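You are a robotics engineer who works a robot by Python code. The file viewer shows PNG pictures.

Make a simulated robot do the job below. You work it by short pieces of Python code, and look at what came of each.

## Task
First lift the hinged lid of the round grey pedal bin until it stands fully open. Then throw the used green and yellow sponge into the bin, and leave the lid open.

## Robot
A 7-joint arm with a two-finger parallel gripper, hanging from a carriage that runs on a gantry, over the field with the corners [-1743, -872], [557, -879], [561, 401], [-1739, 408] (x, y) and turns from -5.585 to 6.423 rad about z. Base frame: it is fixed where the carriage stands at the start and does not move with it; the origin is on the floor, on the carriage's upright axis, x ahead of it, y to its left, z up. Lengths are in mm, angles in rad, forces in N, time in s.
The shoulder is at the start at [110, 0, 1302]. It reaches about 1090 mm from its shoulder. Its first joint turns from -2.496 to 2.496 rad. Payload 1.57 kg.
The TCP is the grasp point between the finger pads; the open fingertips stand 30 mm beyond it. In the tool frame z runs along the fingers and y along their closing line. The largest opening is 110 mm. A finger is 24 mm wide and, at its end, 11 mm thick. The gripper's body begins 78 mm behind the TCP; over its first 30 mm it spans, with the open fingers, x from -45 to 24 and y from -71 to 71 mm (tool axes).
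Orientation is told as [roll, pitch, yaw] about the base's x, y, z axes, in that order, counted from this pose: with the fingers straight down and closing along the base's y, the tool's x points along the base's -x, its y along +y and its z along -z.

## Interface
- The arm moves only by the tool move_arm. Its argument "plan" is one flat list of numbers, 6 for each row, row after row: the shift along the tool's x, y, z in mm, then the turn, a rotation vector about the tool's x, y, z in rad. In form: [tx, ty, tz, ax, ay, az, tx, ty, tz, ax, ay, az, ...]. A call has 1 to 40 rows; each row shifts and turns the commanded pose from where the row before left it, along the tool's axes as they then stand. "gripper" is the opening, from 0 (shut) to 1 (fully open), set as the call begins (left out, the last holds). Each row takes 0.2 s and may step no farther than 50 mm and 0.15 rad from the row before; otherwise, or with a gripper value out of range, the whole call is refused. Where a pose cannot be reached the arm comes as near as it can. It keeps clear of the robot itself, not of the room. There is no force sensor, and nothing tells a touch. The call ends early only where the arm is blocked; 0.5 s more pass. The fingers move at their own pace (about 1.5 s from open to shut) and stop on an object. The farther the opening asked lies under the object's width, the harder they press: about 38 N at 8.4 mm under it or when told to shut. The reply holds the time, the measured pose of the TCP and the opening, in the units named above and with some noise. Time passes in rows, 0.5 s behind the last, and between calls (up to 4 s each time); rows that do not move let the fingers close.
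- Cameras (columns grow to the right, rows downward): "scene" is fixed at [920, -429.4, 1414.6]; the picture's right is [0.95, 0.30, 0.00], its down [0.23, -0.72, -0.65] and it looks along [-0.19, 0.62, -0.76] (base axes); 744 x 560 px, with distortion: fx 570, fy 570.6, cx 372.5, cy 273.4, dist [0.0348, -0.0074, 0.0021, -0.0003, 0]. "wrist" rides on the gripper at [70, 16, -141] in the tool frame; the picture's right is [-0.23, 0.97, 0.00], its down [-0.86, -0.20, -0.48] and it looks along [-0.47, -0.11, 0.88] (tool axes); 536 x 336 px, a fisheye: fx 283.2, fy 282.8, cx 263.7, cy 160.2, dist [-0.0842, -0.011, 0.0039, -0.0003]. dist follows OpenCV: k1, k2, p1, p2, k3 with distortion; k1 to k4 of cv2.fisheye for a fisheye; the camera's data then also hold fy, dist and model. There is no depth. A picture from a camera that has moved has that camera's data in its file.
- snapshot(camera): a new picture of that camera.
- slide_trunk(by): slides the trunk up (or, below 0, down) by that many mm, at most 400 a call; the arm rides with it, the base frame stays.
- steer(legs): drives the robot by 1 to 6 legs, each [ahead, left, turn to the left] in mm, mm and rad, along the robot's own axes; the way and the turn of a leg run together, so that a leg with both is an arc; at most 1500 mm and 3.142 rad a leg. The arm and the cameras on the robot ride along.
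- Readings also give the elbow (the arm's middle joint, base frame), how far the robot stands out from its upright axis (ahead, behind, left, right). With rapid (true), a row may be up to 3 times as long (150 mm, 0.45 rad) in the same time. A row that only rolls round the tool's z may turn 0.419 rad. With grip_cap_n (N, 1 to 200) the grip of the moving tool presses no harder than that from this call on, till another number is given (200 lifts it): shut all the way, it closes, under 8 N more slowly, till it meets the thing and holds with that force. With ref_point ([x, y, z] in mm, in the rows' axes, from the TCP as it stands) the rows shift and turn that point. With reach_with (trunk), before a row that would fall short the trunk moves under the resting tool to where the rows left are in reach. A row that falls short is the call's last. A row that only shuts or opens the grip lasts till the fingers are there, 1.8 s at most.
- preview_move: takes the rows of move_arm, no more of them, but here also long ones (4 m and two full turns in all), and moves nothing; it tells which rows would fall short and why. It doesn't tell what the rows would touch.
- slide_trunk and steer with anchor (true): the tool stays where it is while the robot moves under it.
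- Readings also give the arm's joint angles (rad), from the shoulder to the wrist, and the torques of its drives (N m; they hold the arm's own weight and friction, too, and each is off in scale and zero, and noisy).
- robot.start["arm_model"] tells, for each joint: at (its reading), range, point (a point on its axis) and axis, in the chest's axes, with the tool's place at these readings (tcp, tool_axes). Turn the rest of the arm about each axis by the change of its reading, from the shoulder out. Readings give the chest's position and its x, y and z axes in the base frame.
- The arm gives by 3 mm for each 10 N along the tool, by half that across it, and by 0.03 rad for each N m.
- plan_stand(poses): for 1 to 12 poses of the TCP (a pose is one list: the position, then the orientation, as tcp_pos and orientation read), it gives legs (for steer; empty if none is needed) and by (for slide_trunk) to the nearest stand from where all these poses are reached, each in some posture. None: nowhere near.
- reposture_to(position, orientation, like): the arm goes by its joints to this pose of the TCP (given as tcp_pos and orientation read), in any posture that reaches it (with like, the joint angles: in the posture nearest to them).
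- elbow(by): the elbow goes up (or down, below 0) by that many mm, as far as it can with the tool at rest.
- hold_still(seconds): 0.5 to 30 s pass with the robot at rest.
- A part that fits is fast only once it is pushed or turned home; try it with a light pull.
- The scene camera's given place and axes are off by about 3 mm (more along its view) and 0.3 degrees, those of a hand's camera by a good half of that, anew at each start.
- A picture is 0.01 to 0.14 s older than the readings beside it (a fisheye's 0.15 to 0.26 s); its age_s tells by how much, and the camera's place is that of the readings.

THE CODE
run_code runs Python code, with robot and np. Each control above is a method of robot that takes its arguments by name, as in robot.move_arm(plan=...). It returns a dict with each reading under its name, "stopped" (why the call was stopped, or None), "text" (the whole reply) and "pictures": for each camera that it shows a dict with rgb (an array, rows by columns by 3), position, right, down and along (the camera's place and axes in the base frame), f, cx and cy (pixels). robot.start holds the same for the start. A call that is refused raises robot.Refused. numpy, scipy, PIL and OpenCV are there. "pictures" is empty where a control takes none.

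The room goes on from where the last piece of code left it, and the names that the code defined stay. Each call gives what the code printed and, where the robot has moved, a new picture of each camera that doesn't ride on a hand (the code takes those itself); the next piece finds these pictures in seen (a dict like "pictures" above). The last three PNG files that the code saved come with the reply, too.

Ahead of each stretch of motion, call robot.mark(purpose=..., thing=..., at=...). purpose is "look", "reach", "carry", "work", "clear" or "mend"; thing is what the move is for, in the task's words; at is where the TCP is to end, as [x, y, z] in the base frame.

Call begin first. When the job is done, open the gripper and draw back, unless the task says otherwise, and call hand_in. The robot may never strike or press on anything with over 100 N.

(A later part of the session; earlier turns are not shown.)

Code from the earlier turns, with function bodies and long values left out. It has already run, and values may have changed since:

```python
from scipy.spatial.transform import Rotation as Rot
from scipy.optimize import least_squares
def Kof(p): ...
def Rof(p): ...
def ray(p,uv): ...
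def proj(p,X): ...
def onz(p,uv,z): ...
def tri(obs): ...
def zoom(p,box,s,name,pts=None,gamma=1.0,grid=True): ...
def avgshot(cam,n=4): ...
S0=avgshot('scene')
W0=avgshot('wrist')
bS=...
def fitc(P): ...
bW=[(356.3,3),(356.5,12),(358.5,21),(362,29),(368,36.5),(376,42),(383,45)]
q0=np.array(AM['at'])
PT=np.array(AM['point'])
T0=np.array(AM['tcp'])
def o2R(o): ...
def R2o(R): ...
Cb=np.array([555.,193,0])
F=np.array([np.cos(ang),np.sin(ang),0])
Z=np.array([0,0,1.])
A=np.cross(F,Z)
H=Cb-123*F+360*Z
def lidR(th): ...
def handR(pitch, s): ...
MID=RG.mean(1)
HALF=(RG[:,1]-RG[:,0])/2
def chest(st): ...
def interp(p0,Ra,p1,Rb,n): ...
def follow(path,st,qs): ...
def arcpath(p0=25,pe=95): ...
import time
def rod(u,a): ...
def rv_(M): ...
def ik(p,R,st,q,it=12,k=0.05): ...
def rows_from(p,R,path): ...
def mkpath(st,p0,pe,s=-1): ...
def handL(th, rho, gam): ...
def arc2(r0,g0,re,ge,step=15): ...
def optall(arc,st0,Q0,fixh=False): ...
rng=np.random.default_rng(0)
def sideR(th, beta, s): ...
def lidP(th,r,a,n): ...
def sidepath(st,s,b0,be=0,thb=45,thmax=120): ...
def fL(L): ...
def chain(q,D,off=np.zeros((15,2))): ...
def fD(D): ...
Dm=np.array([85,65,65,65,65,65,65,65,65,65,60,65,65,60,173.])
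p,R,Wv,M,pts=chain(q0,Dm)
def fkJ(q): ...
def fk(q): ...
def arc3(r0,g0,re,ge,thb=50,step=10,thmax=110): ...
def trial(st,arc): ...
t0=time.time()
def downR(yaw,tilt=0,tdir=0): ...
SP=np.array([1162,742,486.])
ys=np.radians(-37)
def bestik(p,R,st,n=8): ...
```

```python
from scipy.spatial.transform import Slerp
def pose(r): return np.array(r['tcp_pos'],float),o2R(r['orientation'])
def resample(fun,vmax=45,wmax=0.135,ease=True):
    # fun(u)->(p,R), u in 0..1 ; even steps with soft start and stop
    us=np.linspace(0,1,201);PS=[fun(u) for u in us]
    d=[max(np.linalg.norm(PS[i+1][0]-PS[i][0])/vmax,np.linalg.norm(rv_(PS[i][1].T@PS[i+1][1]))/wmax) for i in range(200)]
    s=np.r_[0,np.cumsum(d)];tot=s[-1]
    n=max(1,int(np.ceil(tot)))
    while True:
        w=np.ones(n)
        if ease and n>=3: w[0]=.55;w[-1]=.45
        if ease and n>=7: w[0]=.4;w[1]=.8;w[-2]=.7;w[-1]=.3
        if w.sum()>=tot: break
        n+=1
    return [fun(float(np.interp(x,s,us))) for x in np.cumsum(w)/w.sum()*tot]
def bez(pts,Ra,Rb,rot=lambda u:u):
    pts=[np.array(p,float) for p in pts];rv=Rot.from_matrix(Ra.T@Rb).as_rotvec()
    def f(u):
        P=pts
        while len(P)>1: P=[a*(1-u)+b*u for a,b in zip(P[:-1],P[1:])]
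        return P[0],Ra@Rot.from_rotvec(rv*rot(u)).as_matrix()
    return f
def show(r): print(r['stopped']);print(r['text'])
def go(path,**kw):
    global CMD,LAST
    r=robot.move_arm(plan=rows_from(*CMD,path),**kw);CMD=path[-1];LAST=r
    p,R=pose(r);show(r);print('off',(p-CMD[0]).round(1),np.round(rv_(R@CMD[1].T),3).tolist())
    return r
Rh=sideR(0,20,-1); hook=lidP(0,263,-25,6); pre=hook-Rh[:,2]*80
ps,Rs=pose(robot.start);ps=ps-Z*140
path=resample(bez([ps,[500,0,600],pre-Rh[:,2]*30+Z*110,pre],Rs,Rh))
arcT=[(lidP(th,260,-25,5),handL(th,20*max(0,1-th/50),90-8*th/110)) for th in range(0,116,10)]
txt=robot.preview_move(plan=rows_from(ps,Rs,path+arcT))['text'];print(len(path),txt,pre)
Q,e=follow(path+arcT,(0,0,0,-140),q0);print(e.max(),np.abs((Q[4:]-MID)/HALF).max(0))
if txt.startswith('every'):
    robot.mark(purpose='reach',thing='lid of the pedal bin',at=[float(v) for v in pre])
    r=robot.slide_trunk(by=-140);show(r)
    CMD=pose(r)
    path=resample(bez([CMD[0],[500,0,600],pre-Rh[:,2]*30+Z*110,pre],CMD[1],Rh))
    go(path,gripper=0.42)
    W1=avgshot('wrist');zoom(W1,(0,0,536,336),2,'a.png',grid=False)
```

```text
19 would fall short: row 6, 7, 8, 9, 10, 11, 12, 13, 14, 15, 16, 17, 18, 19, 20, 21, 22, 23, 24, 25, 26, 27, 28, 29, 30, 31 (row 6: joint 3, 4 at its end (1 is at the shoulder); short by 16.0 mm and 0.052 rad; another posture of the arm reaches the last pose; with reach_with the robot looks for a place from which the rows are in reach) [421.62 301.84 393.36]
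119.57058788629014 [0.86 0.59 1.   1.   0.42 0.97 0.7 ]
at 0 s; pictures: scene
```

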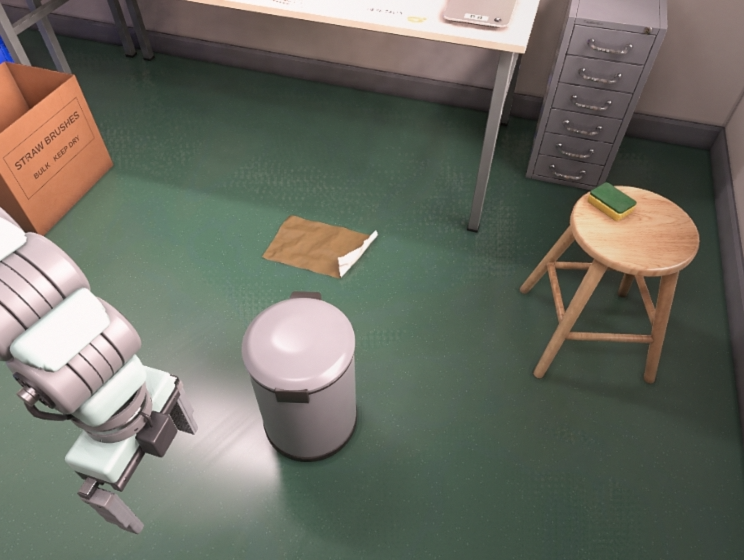

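```python
CMD=pose(robot.start)
path=resample(bez([CMD[0],pre+Z*140],CMD[1],Rh))
arcU=[(p+Z*140,R) for p,R in arcT]
txt=robot.preview_move(plan=rows_from(*CMD,path+arcU))['text'];print(len(path),txt,pre)
Q,e=follow(path+arcU,(0,0,0,0),q0);print(e.max(),np.abs((Q[3:]-MID)/HALF).max(0))
if txt.startswith('every'):
    robot.mark(purpose='reach',thing='lid of the pedal bin',at=[float(v) for v in pre])
    go(path,gripper=0.42)
    W1=avgshot('wrist');zoom(W1,(0,0,536,336),2,'a.png',grid=False)
```

```text
18 every row is in reach [421.62 301.84 393.36]
6.347778949564922e-07 [0.77 0.58 0.89 0.97 0.41 0.91 0.67]
None
t: 4.2
tcp_pos: [423.0, 302.6, 533.3]
orientation: [-1.226, 0.003, 1.834]
width: 46.0
joint angles: [-1.791, -0.066, 0.126, 0.321, -1.03, -0.436, 0.412]
joint torques: [0.25, 6.27, 3.64, 1.5, -1.54, -0.45, -0.1]
elbow: [165.2, 44.3, 731.8]
joints allow a turn about the tool's z of: [2.618, -3.665]
trunk travel left (down, up): [-155.0, 440.0]
robot x, y, heading: [-1.8, -3.0, 0.004]
stands out: [464.0, 140.0, 326.0, 115.0]
chest position: [0.8, 0.5, 1215.7]
chest axes: [[1.0, 0.0, 0.0], [0.0, 1.0, -0.0001], [0.0, 0.0001, 1.0]]
off [ 1.4  0.8 -0.1] [-0.002, -0.005, -0.002]
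at 4 s; pictures: scene, a.png
```

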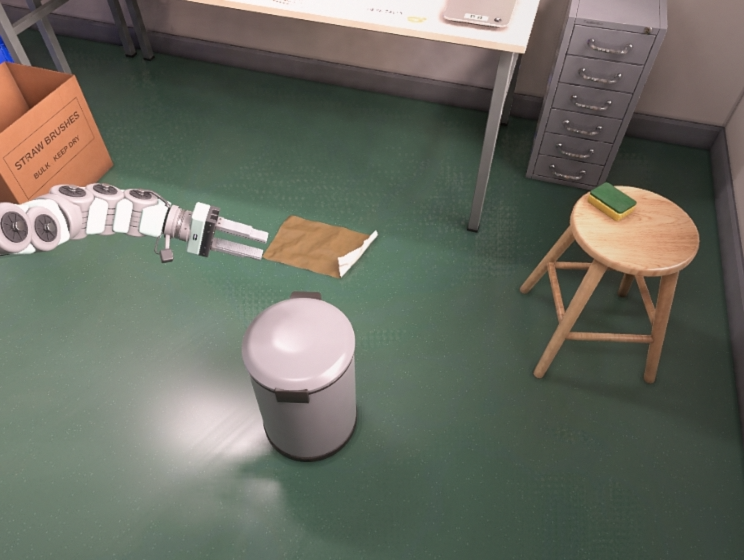

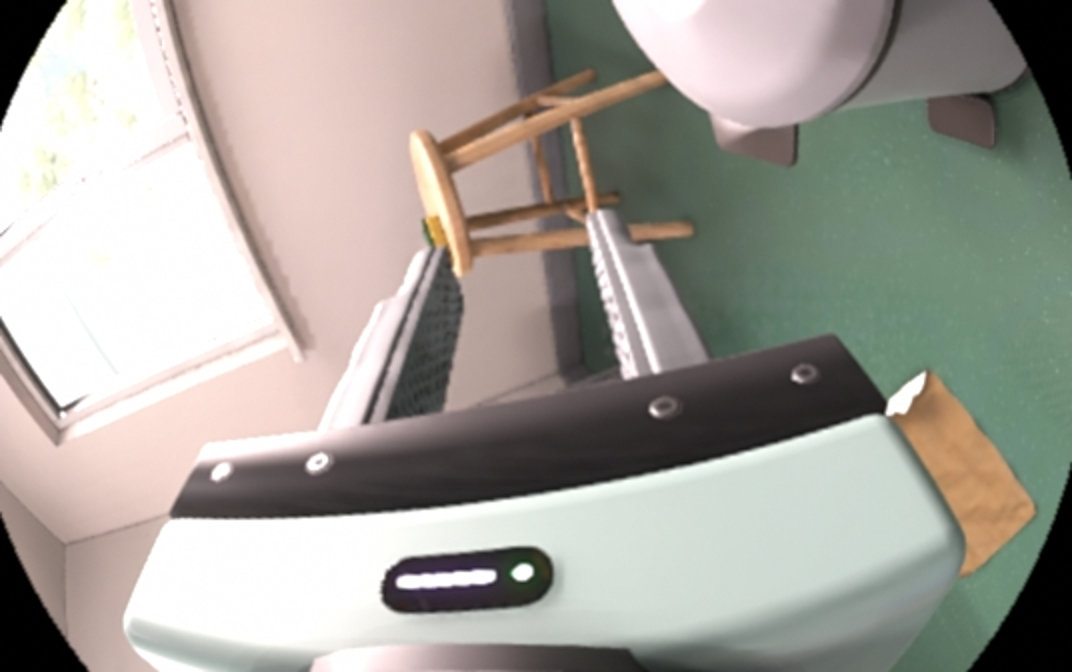

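```python
def L(X): d=np.array(X)-H;return np.array([d@F,d@A,d@Z])
tabm=[lidP(0,r,a,1) for r,a in [(245,-35),(265,-35),(265,35),(245,35)]]
rim=[Cb+124*np.array([np.cos(t),np.sin(t),0])+Z*360 for t in np.linspace(0,6.28,90)]
zoom(W1,(330,0,460,95),9,'a.png',pts=proj(W1,tabm+rim),gamma=0.7)
zoom(W1,(195,100,250,150),16,'b.png',gamma=0.8)
print(fk(np.array(LAST['joint angles']))[0]+LAST['chest position'])
```

```text
[422.78 301.98 531.71]
at 4 s; pictures: a.png, b.png
```

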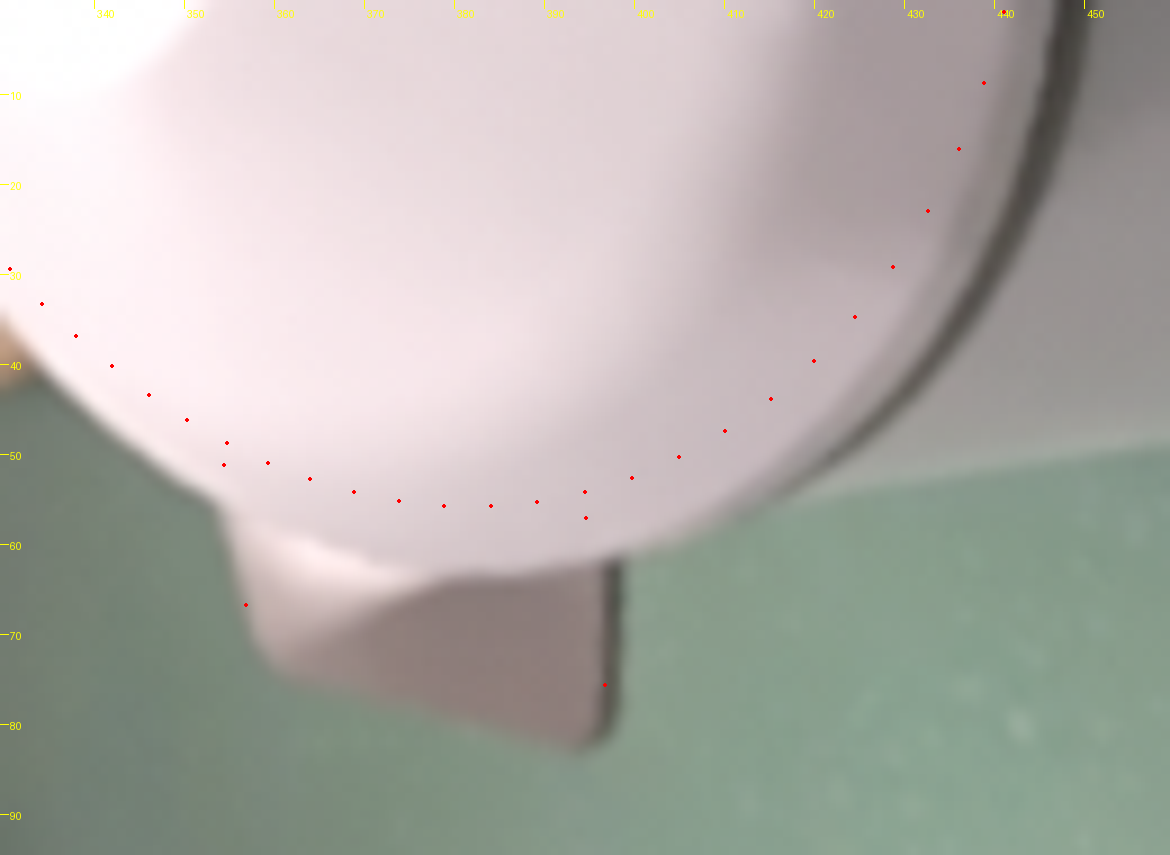

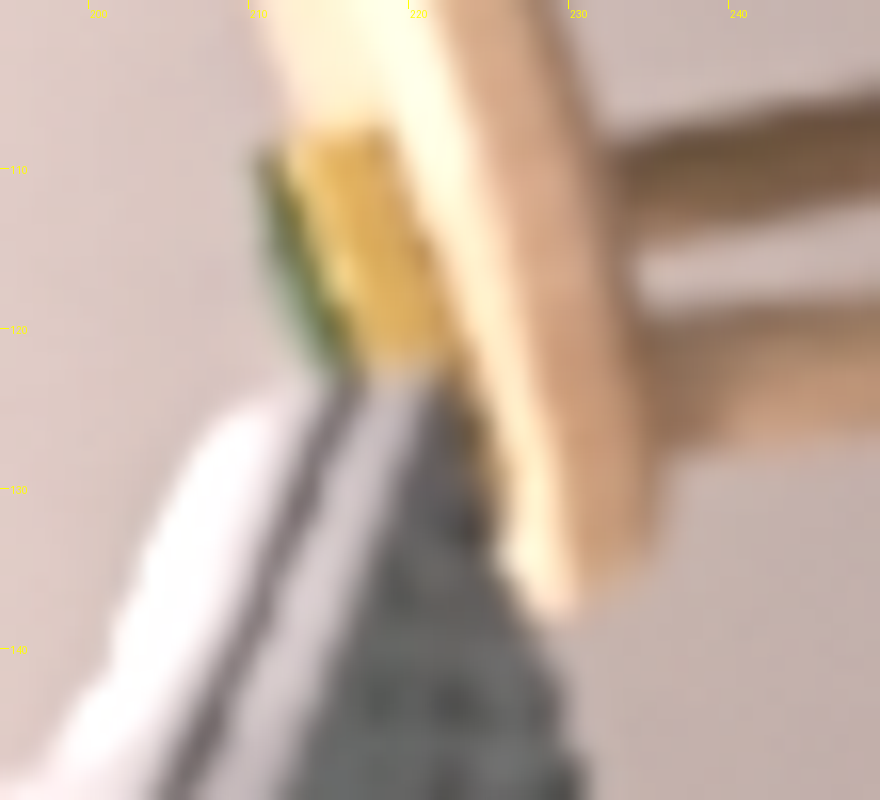

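```python
for obs in ([(S0,(292.5,290.7)),(W1,(396.7,84))],[(S0,(319.8,291.6)),(W1,(358.8,74))],[(S0,(319.8,291.6)),(W1,(358.8,74)),(W0,(479.6,19.8))]):
    X,e=tri(obs);print(X,L(X),e)
l1=[(330,35),(340,44.5),(350,52.5),(405,60),(412,57),(420,51),(430,40.5),(438,28),(443,15),(446,3)]
for z in (350,355,360,365):
    print(z,fitc(onz(W1,l1,z)),[L(x) for x in onz(W1,[(396.7,62),(396.7,84),(358.8,74),(354,57)],z)])
print('sponge',tri([(S0,(616.5,220.7)),(W1,(218.7,107.5))]),tri([(S0,(619.5,212)),(W1,(210.3,108.5))]))
# check the hand camera's mount against the fingertips
p,R=pose(LAST)
tips=[p+R@np.array([x,y,30]) for x in (-12,12) for y in (-34,-23,23,34)]
zoom(W1,(185,90,345,170),7,'a.png',pts=proj(W1,tips))
S1=seen['scene'];zoom(S1,(190,200,290,275),10,'b.png',pts=proj(S1,tips))
```

```text
[483.45 328.58 358.45] [272.59 -33.5   -1.55] [array([ 0.4, -1.2]), array([ 1.3, -2.2])]
[546.67 344.64 359.84] [271.52  31.72  -0.16] [array([ 0.3, -1.3]), array([ 1.2, -2.1])]
[547.78 344.46 358.36] [271.05  32.74  -1.64] [array([ 0.8, -0.7]), array([ 1.5, -2.8]), array([ 0.5, -0.3])]
350 (array([565.84, 199.56, 133.16]), np.float64(0.6407717144061849)) [array([253.05, -26.48, -10.  ]), array([278.85, -22.7 , -10.  ]), array([278.56,  47.84, -10.  ]), array([256.03,  52.64, -10.  ])]
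355 (array([559.83, 199.52, 130.07]), np.float64(0.6258908109774382)) [array([251.65, -31.39,  -5.  ]), array([276.85, -27.7 ,  -5.  ]), array([276.57,  41.2 ,  -5.  ]), array([254.56,  45.89,  -5.  ])]
360 (array([553.82, 199.47, 126.98]), np.float64(0.611009905381394)) [array([250.25, -36.31,   0.  ]), array([274.84, -32.7 ,   0.  ]), array([274.57,  34.56,   0.  ]), array([253.08,  39.14,   0.  ])]
365 (array([547.81, 199.43, 123.89]), np.float64(0.5961289997691068)) [array([248.85, -41.22,   5.  ]), array([272.84, -37.7 ,   5.  ]), array([272.58,  27.92,   5.  ]), array([251.61,  32.39,   5.  ])]
sponge (array([1182.69,  702.71,  447.71]), [array([-0.1, -1.7]), array([ 0.5, -1. ])]) (array([1179.89,  695.19,  479.52]), [array([-0.1, -0.8]), array([ 0.2, -0.5])])
at 4 s; pictures: a.png, b.png
```

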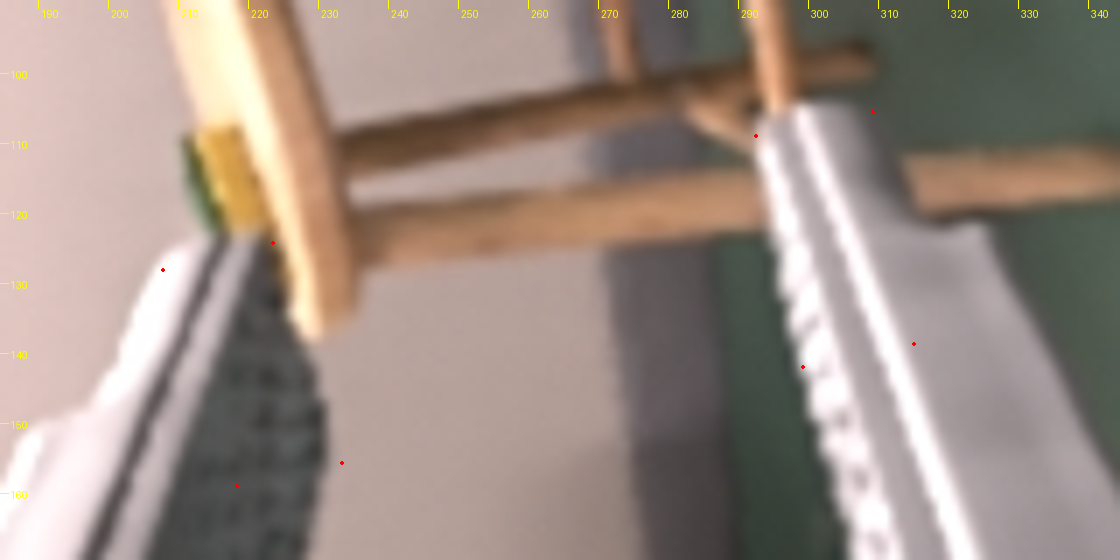

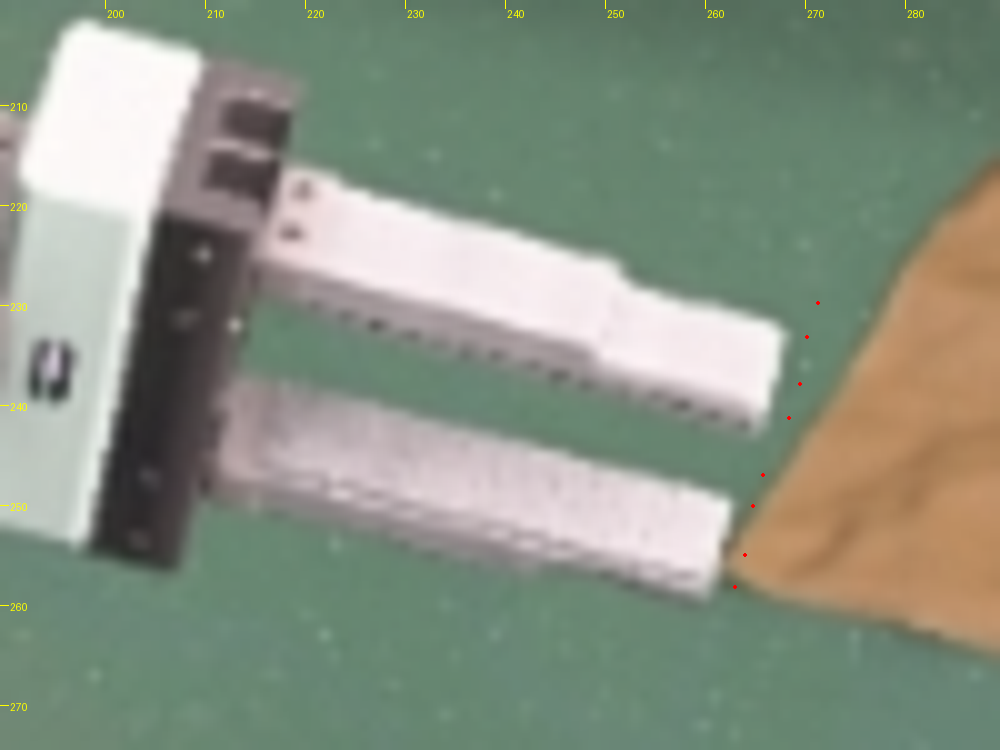

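```python
P1=pose(LAST)
r=robot.slide_trunk(by=-140);show(r);LAST=r
CMD=(CMD[0]-Z*140,CMD[1]);print(pose(r)[0]-CMD[0])
W2=avgshot('wrist');S2=avgshot('scene');P2=pose(r)
zoom(W2,(0,0,536,336),2,'a.png',grid=False)
zoom(W2,(190,10,350,150),7,'b.png',gamma=0.8)
zoom(S2,(215,245,365,410),7,'c.png')
```

```text
None
t: 6.4
tcp_pos: [422.9, 302.2, 393.1]
orientation: [-1.224, 0.001, 1.834]
width: 46.0
joint angles: [-1.782, -0.065, 0.126, 0.323, -1.031, -0.435, 0.408]
joint torques: [-0.35, 4.23, 3.21, 2.72, -1.7, -0.47, -0.06]
elbow: [163.1, 45.6, 592.4]
trunk travel left (down, up): [-15.0, 580.0]
robot x, y, heading: [-1.8, -3.0, 0.004]
stands out: [465.0, 140.0, 327.0, 115.0]
chest position: [2.0, -0.3, 1076.2]
chest axes: [[1.0, 0.0, 0.0001], [0.0, 1.0, 0.0002], [-0.0001, -0.0002, 1.0]]
[ 1.28  0.36 -0.26]
at 6 s; pictures: scene, a.png, b.png, c.png
```

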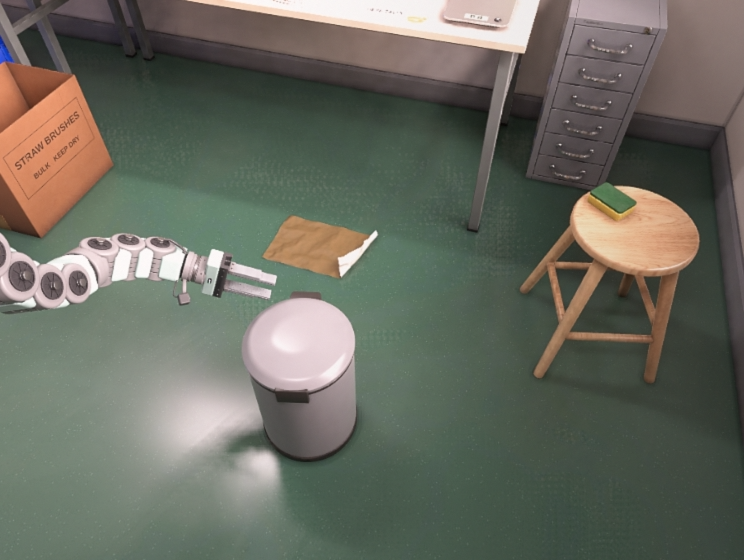

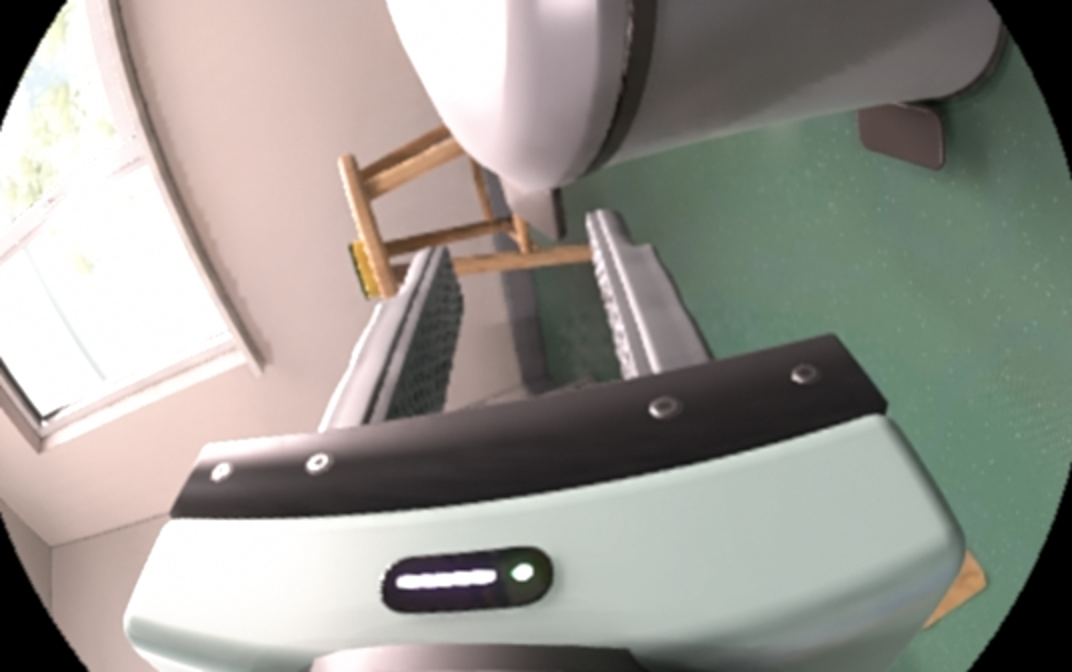

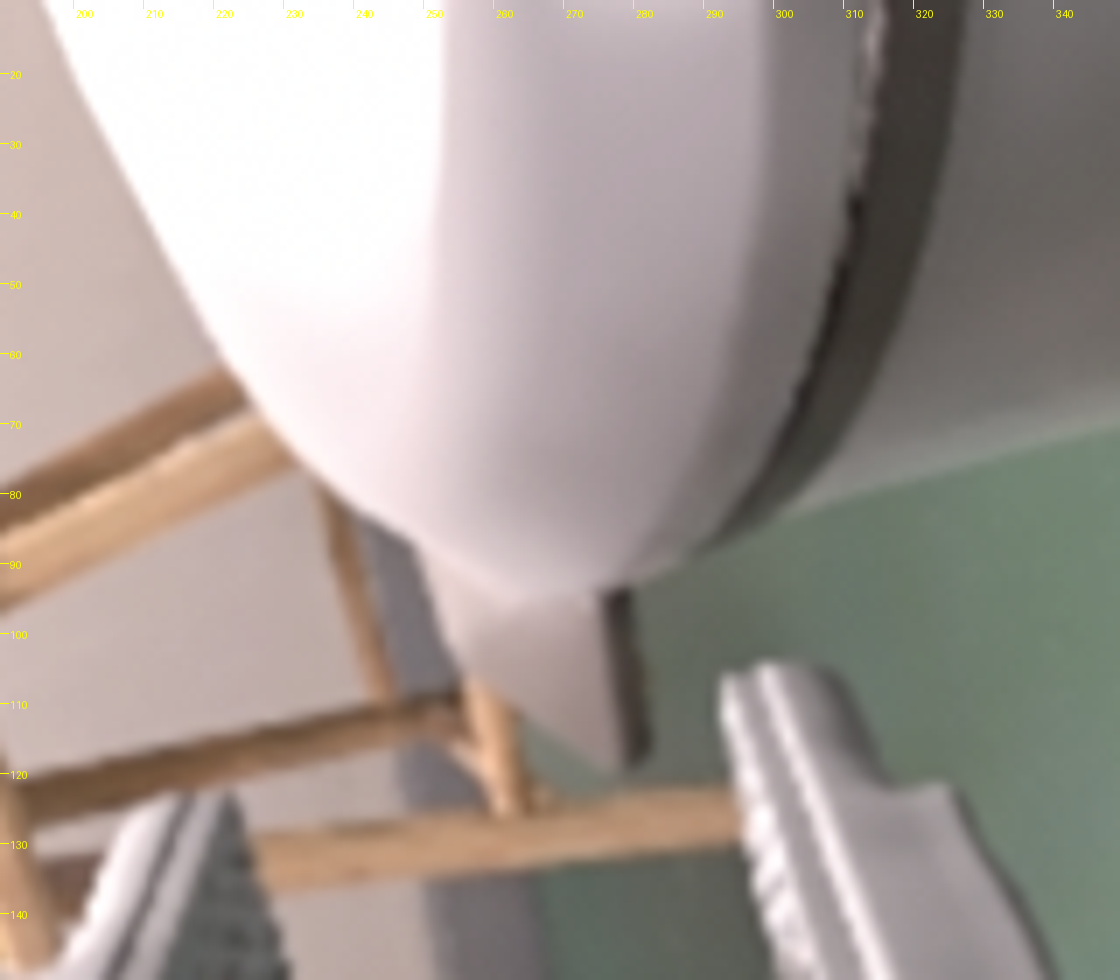

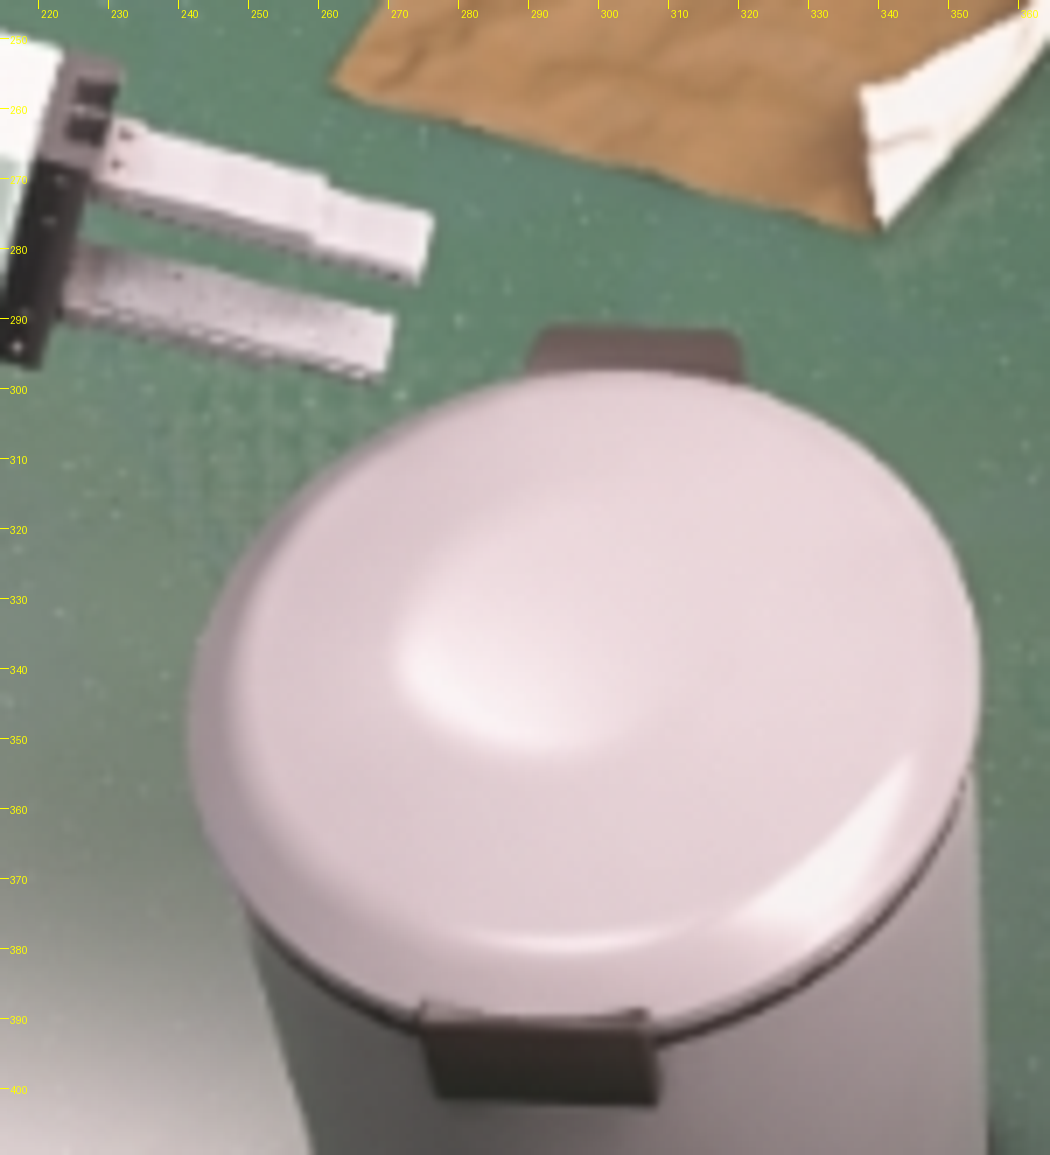

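```python
def adjS(p,x):
    q=dict(p);Rm=Rot.from_rotvec(x[:3]).as_matrix()@Rof(p);q['right'],q['down'],q['along']=Rm
    q['position']=np.array(p['position'])+Rof(p).T@x[3:6];return q
def circ_res(p,uv,c,z,Rr):
    t=np.linspace(0,2*np.pi,721);C=proj(p,np.c_[c[0]+Rr*np.cos(t),c[1]+Rr*np.sin(t),np.full(721,z)])
    out=[]
    for u in np.array(uv,float):
        i=min(np.argmin(((C-u)**2).sum(1)),719);d=C[i+1]-C[i];d/=np.linalg.norm(d);e=u-C[i];out.append(d[0]*e[1]-d[1]*e[0])
    return out
names='cx cy yaw Rl zl Rb ro tw zt tt hb hw hz1 hz0 fw'.split()
b0=np.array([555,198,np.radians(105.2),125,352,122,145,34,360,4,130,33,366,320,10])
def resB(v):
    xs,xw,b=v[:6],v[6:12],dict(zip(names,v[12:]))
    S=adjS(S0,xs);w0,w1,w2=[adjS(w,xw) for w in (W0,W1,W2)]
    f=np.array([np.cos(b['yaw']),np.sin(b['yaw']),0]);a=np.cross(f,Z);c=np.array([b['cx'],b['cy'],0])
    B=lambda r,s,z:c+f*r+a*s+Z*z
    o=[]
    def add(p,X,uv,w=1): o.extend(w*(proj(p,X)-uv))
    tl,tr=B(b['ro'],-b['tw'],b['zt']),B(b['ro'],b['tw'],b['zt'])
    add(S,tl,(292.5,290.7));add(S,tr,(319.8,291.6));add(w1,tl,(396.7,84));add(w1,tr,(358.8,74));add(w0,tr,(479.6,19.8))
    add(w2,tl,(278.7,121));add(w2,tl-Z*b['tt'],(283,120));add(w2,tr,(255.8,107.5),.5)
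    add(S,B(-b['hb'],-b['hw'],b['hz0']),(276.8,401.3));add(w0,B(-b['hb'],-b['hw'],b['hz0']),(395.8,14.7))
    add(S,B(-b['hb'],b['hw'],b['hz0']),(308.3,402.4));add(w0,B(-b['hb'],b['hw'],b['hz0']),(406,40.3))
    add(S,B(-b['hb'],-b['hw'],b['hz1']),(274.5,390.3));add(S,B(-b['hb'],b['hw'],b['hz1']),(307.3,391.3))
    o.extend(circ_res(S,bS,c,0,b['Rb']));o.extend(circ_res(w0,bW,c,0,b['Rb']))
    o.extend(circ_res(S,[(252,378),(260,385),(270,390.3),(312,392),(322,388.5),(332,383),(342,374.5),(349,365)],c,b['zl'],b['Rl']))
    o.extend(circ_res(w0,[(404,3),(404.2,12),(418,46),(423,52.5)],c,b['zl'],b['Rl']))
    o.extend(circ_res(w1,[(421,50.5),(430,40.5),(438,29),(443.5,16),(446.3,3)],c,b['zl'],b['Rl']))
    o.extend(circ_res(w2,[(315.5,13),(313,32),(309,50),(304,66),(297,79),(290,87)],c,b['zl'],b['Rl']))
    fw=b['fw'];T=[(-fw,-33,30),(fw,-23,30),(-fw,23,30),(fw,33,30)]
    for (p,R),uvs in ((P1,[(268.2,232.5),(265.5,242.8),(262.7,249.6),(260.3,259.3)]),(P2,[(276.2,275),(274.2,285),(271,289.7),(269.3,298.7)])):
        for t,uv in zip(T,uvs): add(S,p+R@t,uv,.7)
    p,R=P2
    for t,uv in (((fw,-23,30),(222.5,122.5)),((fw,23,30),(292.5,105.7)),((-fw,-23,30),(231,149.5))): add(w2,p+R@t,uv,.5)
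    for us,uw in zip([(524,290),(539,375),(649.5,380),(622.5,294)],[(495,117),(457,142),(460.5,191),(497,166)]): add(w0,onz(S,us,0),uw,.4)
    o.extend(xs[:3]/0.005*.6);o.extend(xs[3:]/[3,3,5]*.6);o.extend(xw[:3]/0.003*.6);o.extend(xw[3:]/[1.8,1.8,3]*.6)
    return np.array(o)
r=least_squares(resB,np.r_[np.zeros(12),b0],x_scale=np.r_[[.005]*3,[3]*3,[.005]*3,[3]*3,3,3,.01,[3]*12])
XS,XW=r.x[:6],r.x[6:12];BB=dict(zip(names,r.x[12:]))
print(np.degrees(XS[:3]),XS[3:],np.degrees(XW[:3]),XW[3:]);print({k:round(float(v),2) for k,v in BB.items()},np.degrees(BB['yaw']));print(r.fun.round(1))
```

```text
[-0.07 -0.23  0.31] [ 1.47 -3.87  0.09] [-0.26 -0.05 -0.18] [1.77 2.26 0.52]
{'cx': 556.27, 'cy': 204.2, 'yaw': 1.83, 'Rl': 124.73, 'zl': 346.03, 'Rb': 124.08, 'ro': 144.97, 'tw': 33.27, 'zt': 354.88, 'tt': 3.15, 'hb': 121.35, 'hw': 33.97, 'hz1': 354.95, 'hz0': 306.31, 'fw': 10.46} 105.01547805442726
[-0.2 -0.2  0.3 -0.1 -1.1  0.1  0.   0.7  0.5  0.   0.8 -0.  -0.1 -0.2 -0.5 -1.3  0.5  0.2  0.2  0.3  0.6  0.4  0.6  0.3 -0.  -0.1 -0.2  0.2  0.8
 -0.1 -0.5 -0.5 -0.5 -0.2 -0.3  0.1  0.1  0.1  0.1 -0.  -0.3 -0.2 -0.3  0.1  0.7  0.9  0.4  0.3  0.5  0.5  0.4  0.1  0.2  0.3  0.4  0.4 -1.2 -0.7
 -0.5 -0.1  0.3 -0.6 -0.3 -0.3 -0.6  0.4  0.  -0.3  0.1  0.1  0.5  0.   0.   0.1 -0.1  0.1 -0.2 -0.1 -0.1 -0.   0.5 -0.3  0.1 -0.1  0.  -0.5  0.3
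  0.2 -0.1 -0.2  0.5  0.3  0.3  0.   0.1 -0.1  0.1 -0.1 -0.1 -0.4 -0.3 -0.1 -0.5  0.6  0.3 -0.8  0.  -0.9 -0.2 -0.6  0.6  0.8  0.1]
at 6 s; pictures: none, as the robot has not moved
```

```python
Cb=np.array([BB['cx'],BB['cy'],0]);ang=BB['yaw'];F=np.array([np.cos(ang),np.sin(ang),0]);A=np.cross(F,Z);H=Cb-123*F+348*Z
print('now',L(pose(LAST)[0]),'cmd',L(CMD[0]))
BIAS=pose(LAST)[0]-CMD[0];print(BIAS)
def cage(th,beta,gam,w,r=262,gapn=0,lag=0):
    # lower pad touches the tab's near side edge 32 mm behind the fingertip
    R=handL(th-lag,beta,gam); c=lidP(th,r,-33,3.5-gapn)
    return c+R[:,2]*2-R[:,1]*w/2,R
hk=cage(0,20,90,32,gapn=7);print(L(hk[0]),hk[1][:,1])
path=resample(bez([CMD[0],hk[0]-hk[1][:,2]*55,hk[0]-hk[1][:,2]*40,hk[0]],CMD[1],hk[1]),vmax=22)
for ge in (90,82,75):
    arcT=[cage(th,20*max(0,1-th/50),90-(90-ge)*th/110,32) for th in range(0,121,5)]
    print(ge,robot.preview_move(plan=rows_from(*CMD,path+arcT))['text'][:200],len(path))
robot.mark(purpose='reach',thing='lid of the pedal bin',at=[float(v) for v in hk[0]])
go(path,gripper=32/110)
def wshot(n=3): return adjS(avgshot('wrist',n),XW)
def sshot(n=3): return adjS(avgshot('scene',n),XS)
W3=wshot();S3=sshot();print(L(pose(LAST)[0]))
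zoom(W3,(190,40,350,200),6,'a.png',gamma=0.8);zoom(S3,(240,260,360,340),8,'b.png')
```

```text
now [ 252.21 -103.42   45.1 ] cmd [ 252.19 -104.75   45.36]
[ 1.28  0.36 -0.26]
[262.   -25.65  10.85] [-0.33 -0.09 -0.94]
90 would fall short: row 29, 30 (row 29: joint 3, 7 at its end (1 is at the shoulder); short by 11.0 mm and 0.052 rad; another posture of the arm reaches the last pose; with reach_with the robot looks fo 5
82 every row is in reach 5
75 every row is in reach 5
None
t: 7.7
tcp_pos: [496.2, 332.5, 359.4]
orientation: [-1.226, 0.001, 1.834]
width: 32.3
joint angles: [-1.761, 0.019, 0.187, 0.182, -1.077, -0.339, 0.639]
joint torques: [0.36, 6.73, 4.65, 1.11, -1.07, -0.73, -0.06]
elbow: [192.6, 110.0, 590.7]
joints allow a turn about the tool's z of: [2.269, -3.665]
trunk travel left (down, up): [-15.0, 580.0]
robot x, y, heading: [-1.8, -3.0, 0.004]
stands out: [535.0, 140.0, 357.0, 100.0]
chest position: [1.8, -0.3, 1076.1]
chest axes: [[1.0, 0.0, -0.0001], [0.0, 1.0, 0.0002], [0.0001, -0.0002, 1.0]]
off [0.7 0.7 0.5] [0.0, -0.004, 0.001]
[262.48 -24.78  11.4 ]
at 8 s; pictures: scene, a.png, b.png
```

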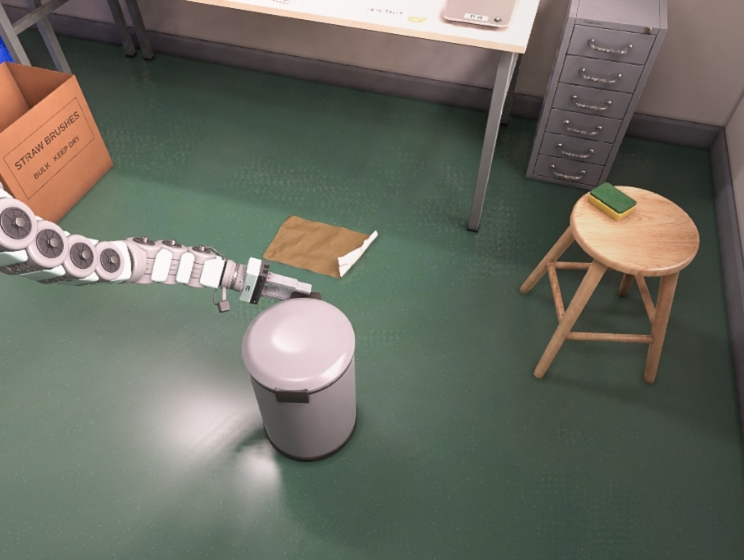

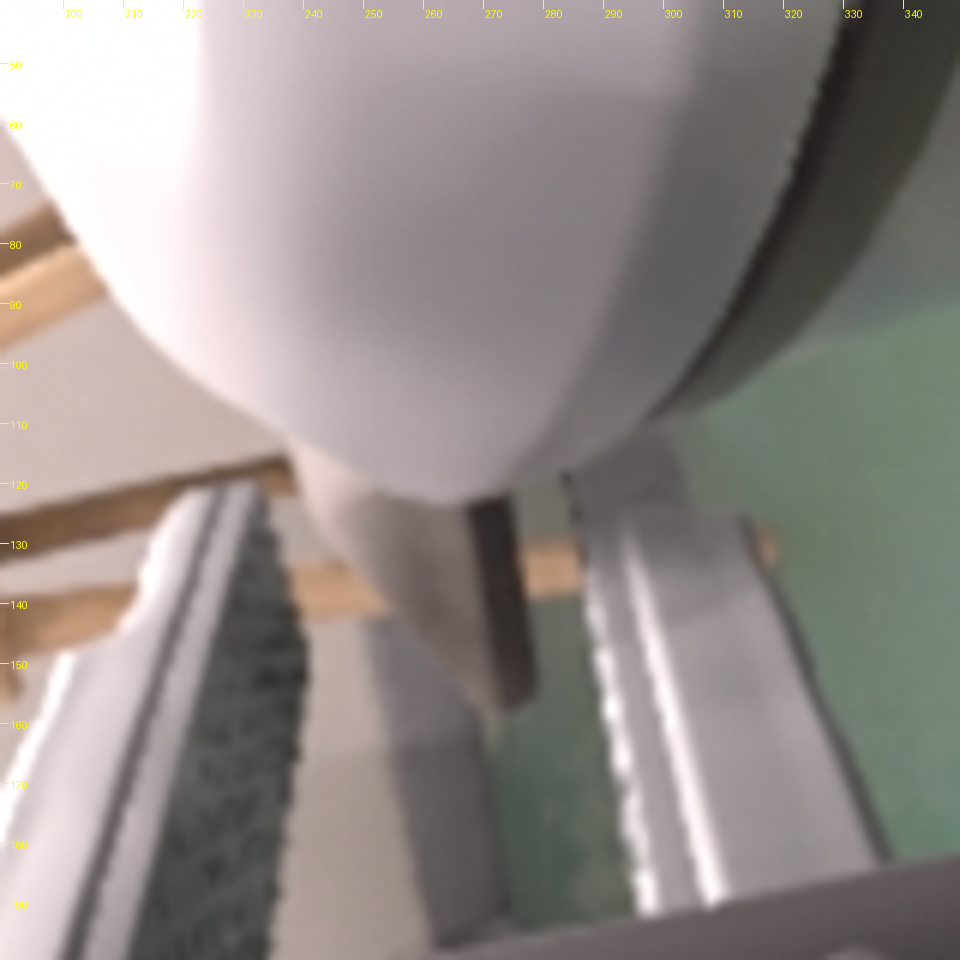

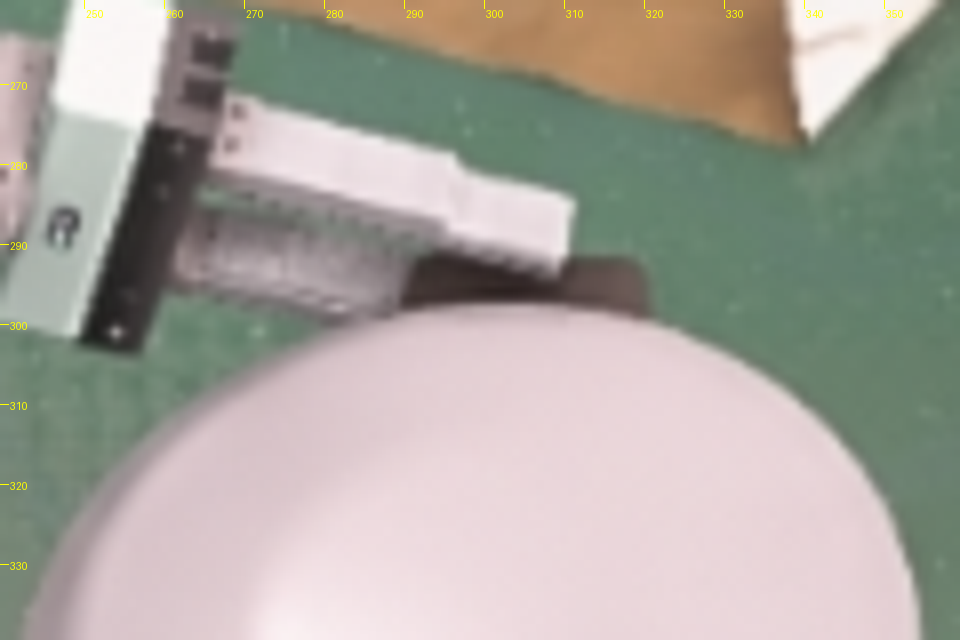

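```python
def sm(x): x=np.clip(x,0,1);return x*x*(3-2*x)
def arcf(th,w=32,r=262): return cage(th,20*(1-sm(th/55)),90-8*th/110,w,r=r)
th0=-np.degrees(7/262)
path=resample(lambda u:arcf(th0+(60-th0)*u),vmax=24)
rest=[arcf(t) for t in range(65,121,5)]
txt=robot.preview_move(plan=rows_from(*CMD,path+rest))['text'];print(len(path),txt)
if txt.startswith('every'):
    robot.mark(purpose='work',thing='lid of the pedal bin',at=[float(v) for v in path[-1][0]])
    go(path)
    W4=wshot();S4=sshot();P4=pose(LAST)
    tabc=lambda th:[lidP(th,r,a,n) for r,a,n in [(268,-33,7),(268,33,7),(268,-33,3.5),(245,-33,7),(245,-33,3.5)]]
    rimc=lambda th,n=-2:[lidP(th,123+124.7*np.cos(t),124.7*np.sin(t),n) for t in np.linspace(0,6.28,60)]
    zoom(W4,(170,20,370,200),5,'a.png',pts=proj(W4,tabc(60)+rimc(60)),gamma=0.8);zoom(S4,(210,230,380,470),5,'b.png',pts=proj(S4,tabc(60)+rimc(60)))
```

```text
14 every row is in reach
None
t: 11.0
tcp_pos: [528.6, 188.9, 583.8]
orientation: [-1.447, -1.042, 1.693]
width: 31.9
joint angles: [-1.288, -0.188, 0.337, 0.487, -1.004, -0.431, 1.295]
joint torques: [0.19, -0.81, 2.05, -0.94, -0.97, -1.87, -0.2]
elbow: [217.5, -80.8, 656.5]
joints allow a turn about the tool's z of: [1.92, -4.712]
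trunk travel left (down, up): [-15.0, 580.0]
robot x, y, heading: [-1.8, -3.0, 0.004]
stands out: [565.0, 140.0, 229.0, 220.0]
chest position: [1.8, -0.3, 1076.5]
chest axes: [[1.0, 0.0, -0.0001], [0.0, 1.0, 0.0002], [0.0001, -0.0002, 1.0]]
off [-0.   1.4 -0.7] [0.0, -0.004, 0.005]
at 11 s; pictures: scene, a.png, b.png
```

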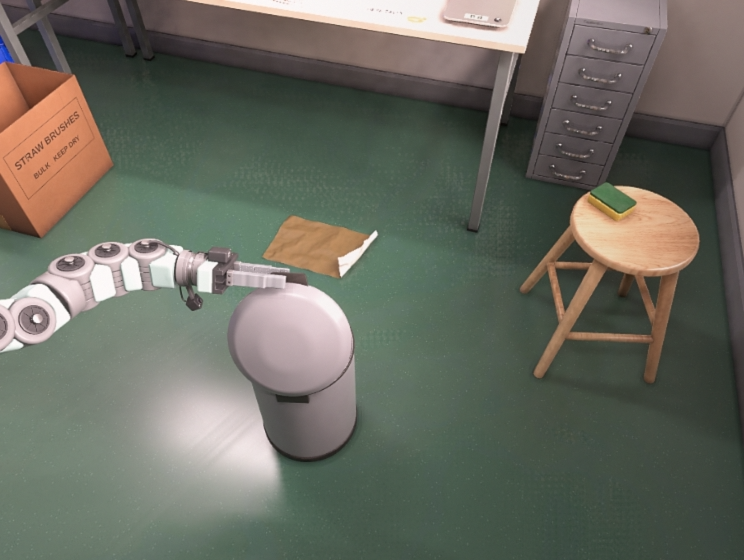

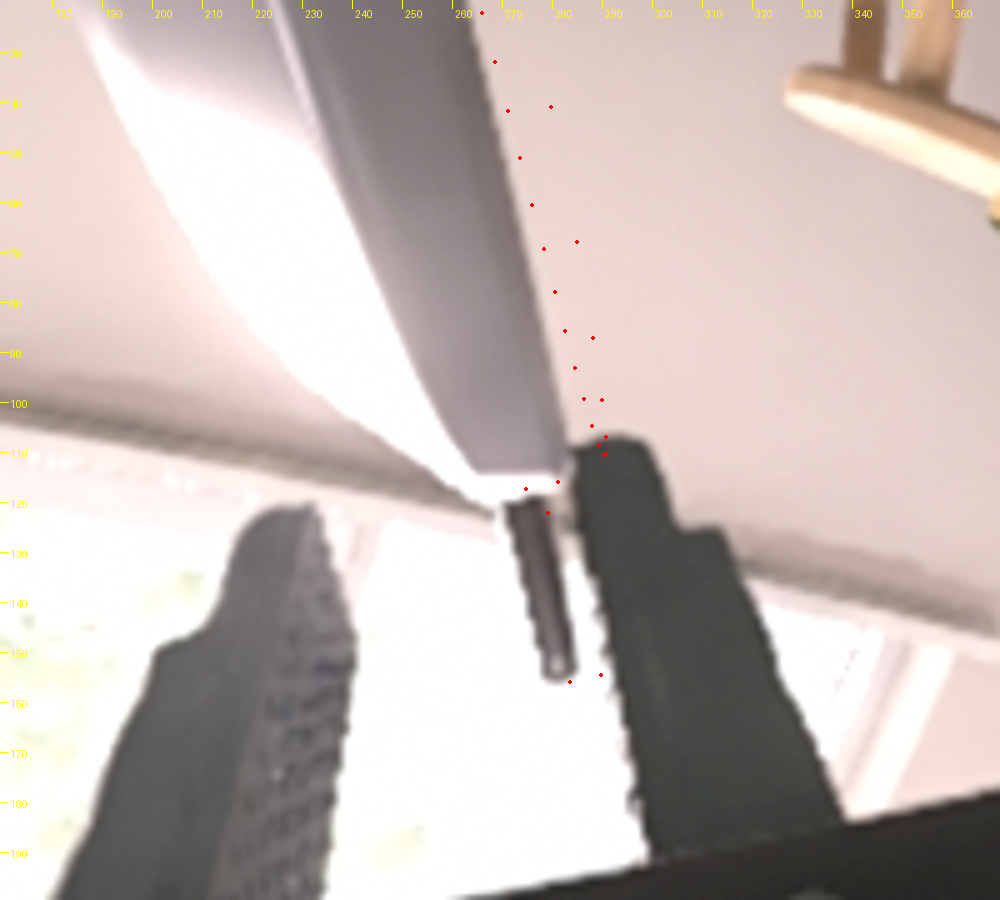

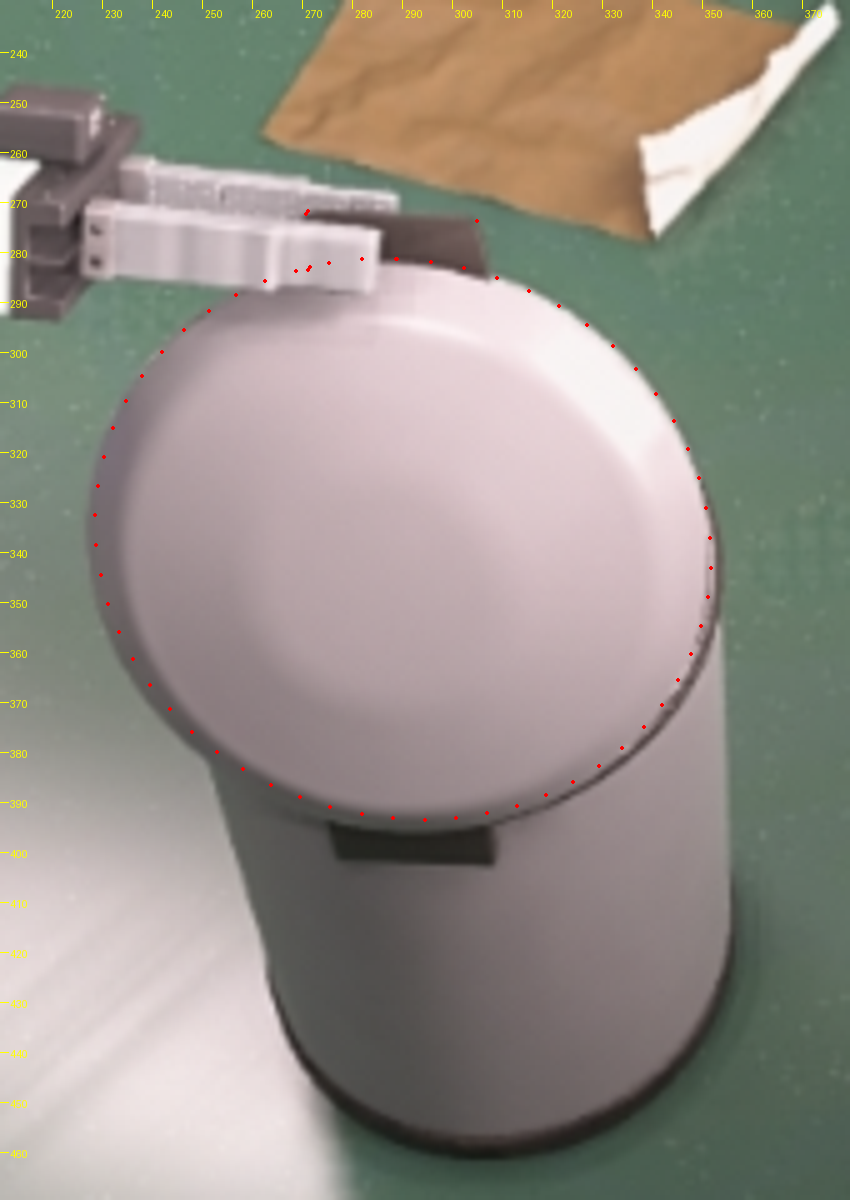

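```python
path=resample(lambda u:arcf(60+28*u,r=262+1.0*u),vmax=20)
robot.mark(purpose='work',thing='lid of the pedal bin',at=[float(v) for v in path[-1][0]])
go(path)
W5=wshot();S5=sshot();P5=pose(LAST)
zoom(W5,(170,20,370,200),5,'a.png',pts=proj(W5,tabc(88)+rimc(88)),gamma=0.8);zoom(S5,(200,260,380,470),5,'b.png',pts=proj(S5,tabc(88)+rimc(88)))
```

```text
None
t: 13.2
tcp_pos: [561.9, 67.0, 609.8]
orientation: [-0.299, -1.453, 0.559]
width: 31.9
joint angles: [-0.473, -0.201, 0.511, 0.522, -0.922, -0.227, 1.845]
joint torques: [0.23, 4.71, 3.1, 2.15, -1.02, -0.46, -0.08]
elbow: [160.9, -157.1, 700.1]
joints allow a turn about the tool's z of: [4.887, -5.061]
trunk travel left (down, up): [-15.0, 580.0]
robot x, y, heading: [-1.8, -3.0, 0.004]
stands out: [599.0, 140.0, 116.0, 254.0]
chest position: [-1.1, 0.7, 1076.0]
chest axes: [[1.0, 0.0, -0.0001], [0.0, 1.0, 0.0001], [0.0001, -0.0001, 1.0]]
off [ 1.  -0.4 -1.5] [0.0, 0.001, -0.0]
at 13 s; pictures: scene, a.png, b.png
```

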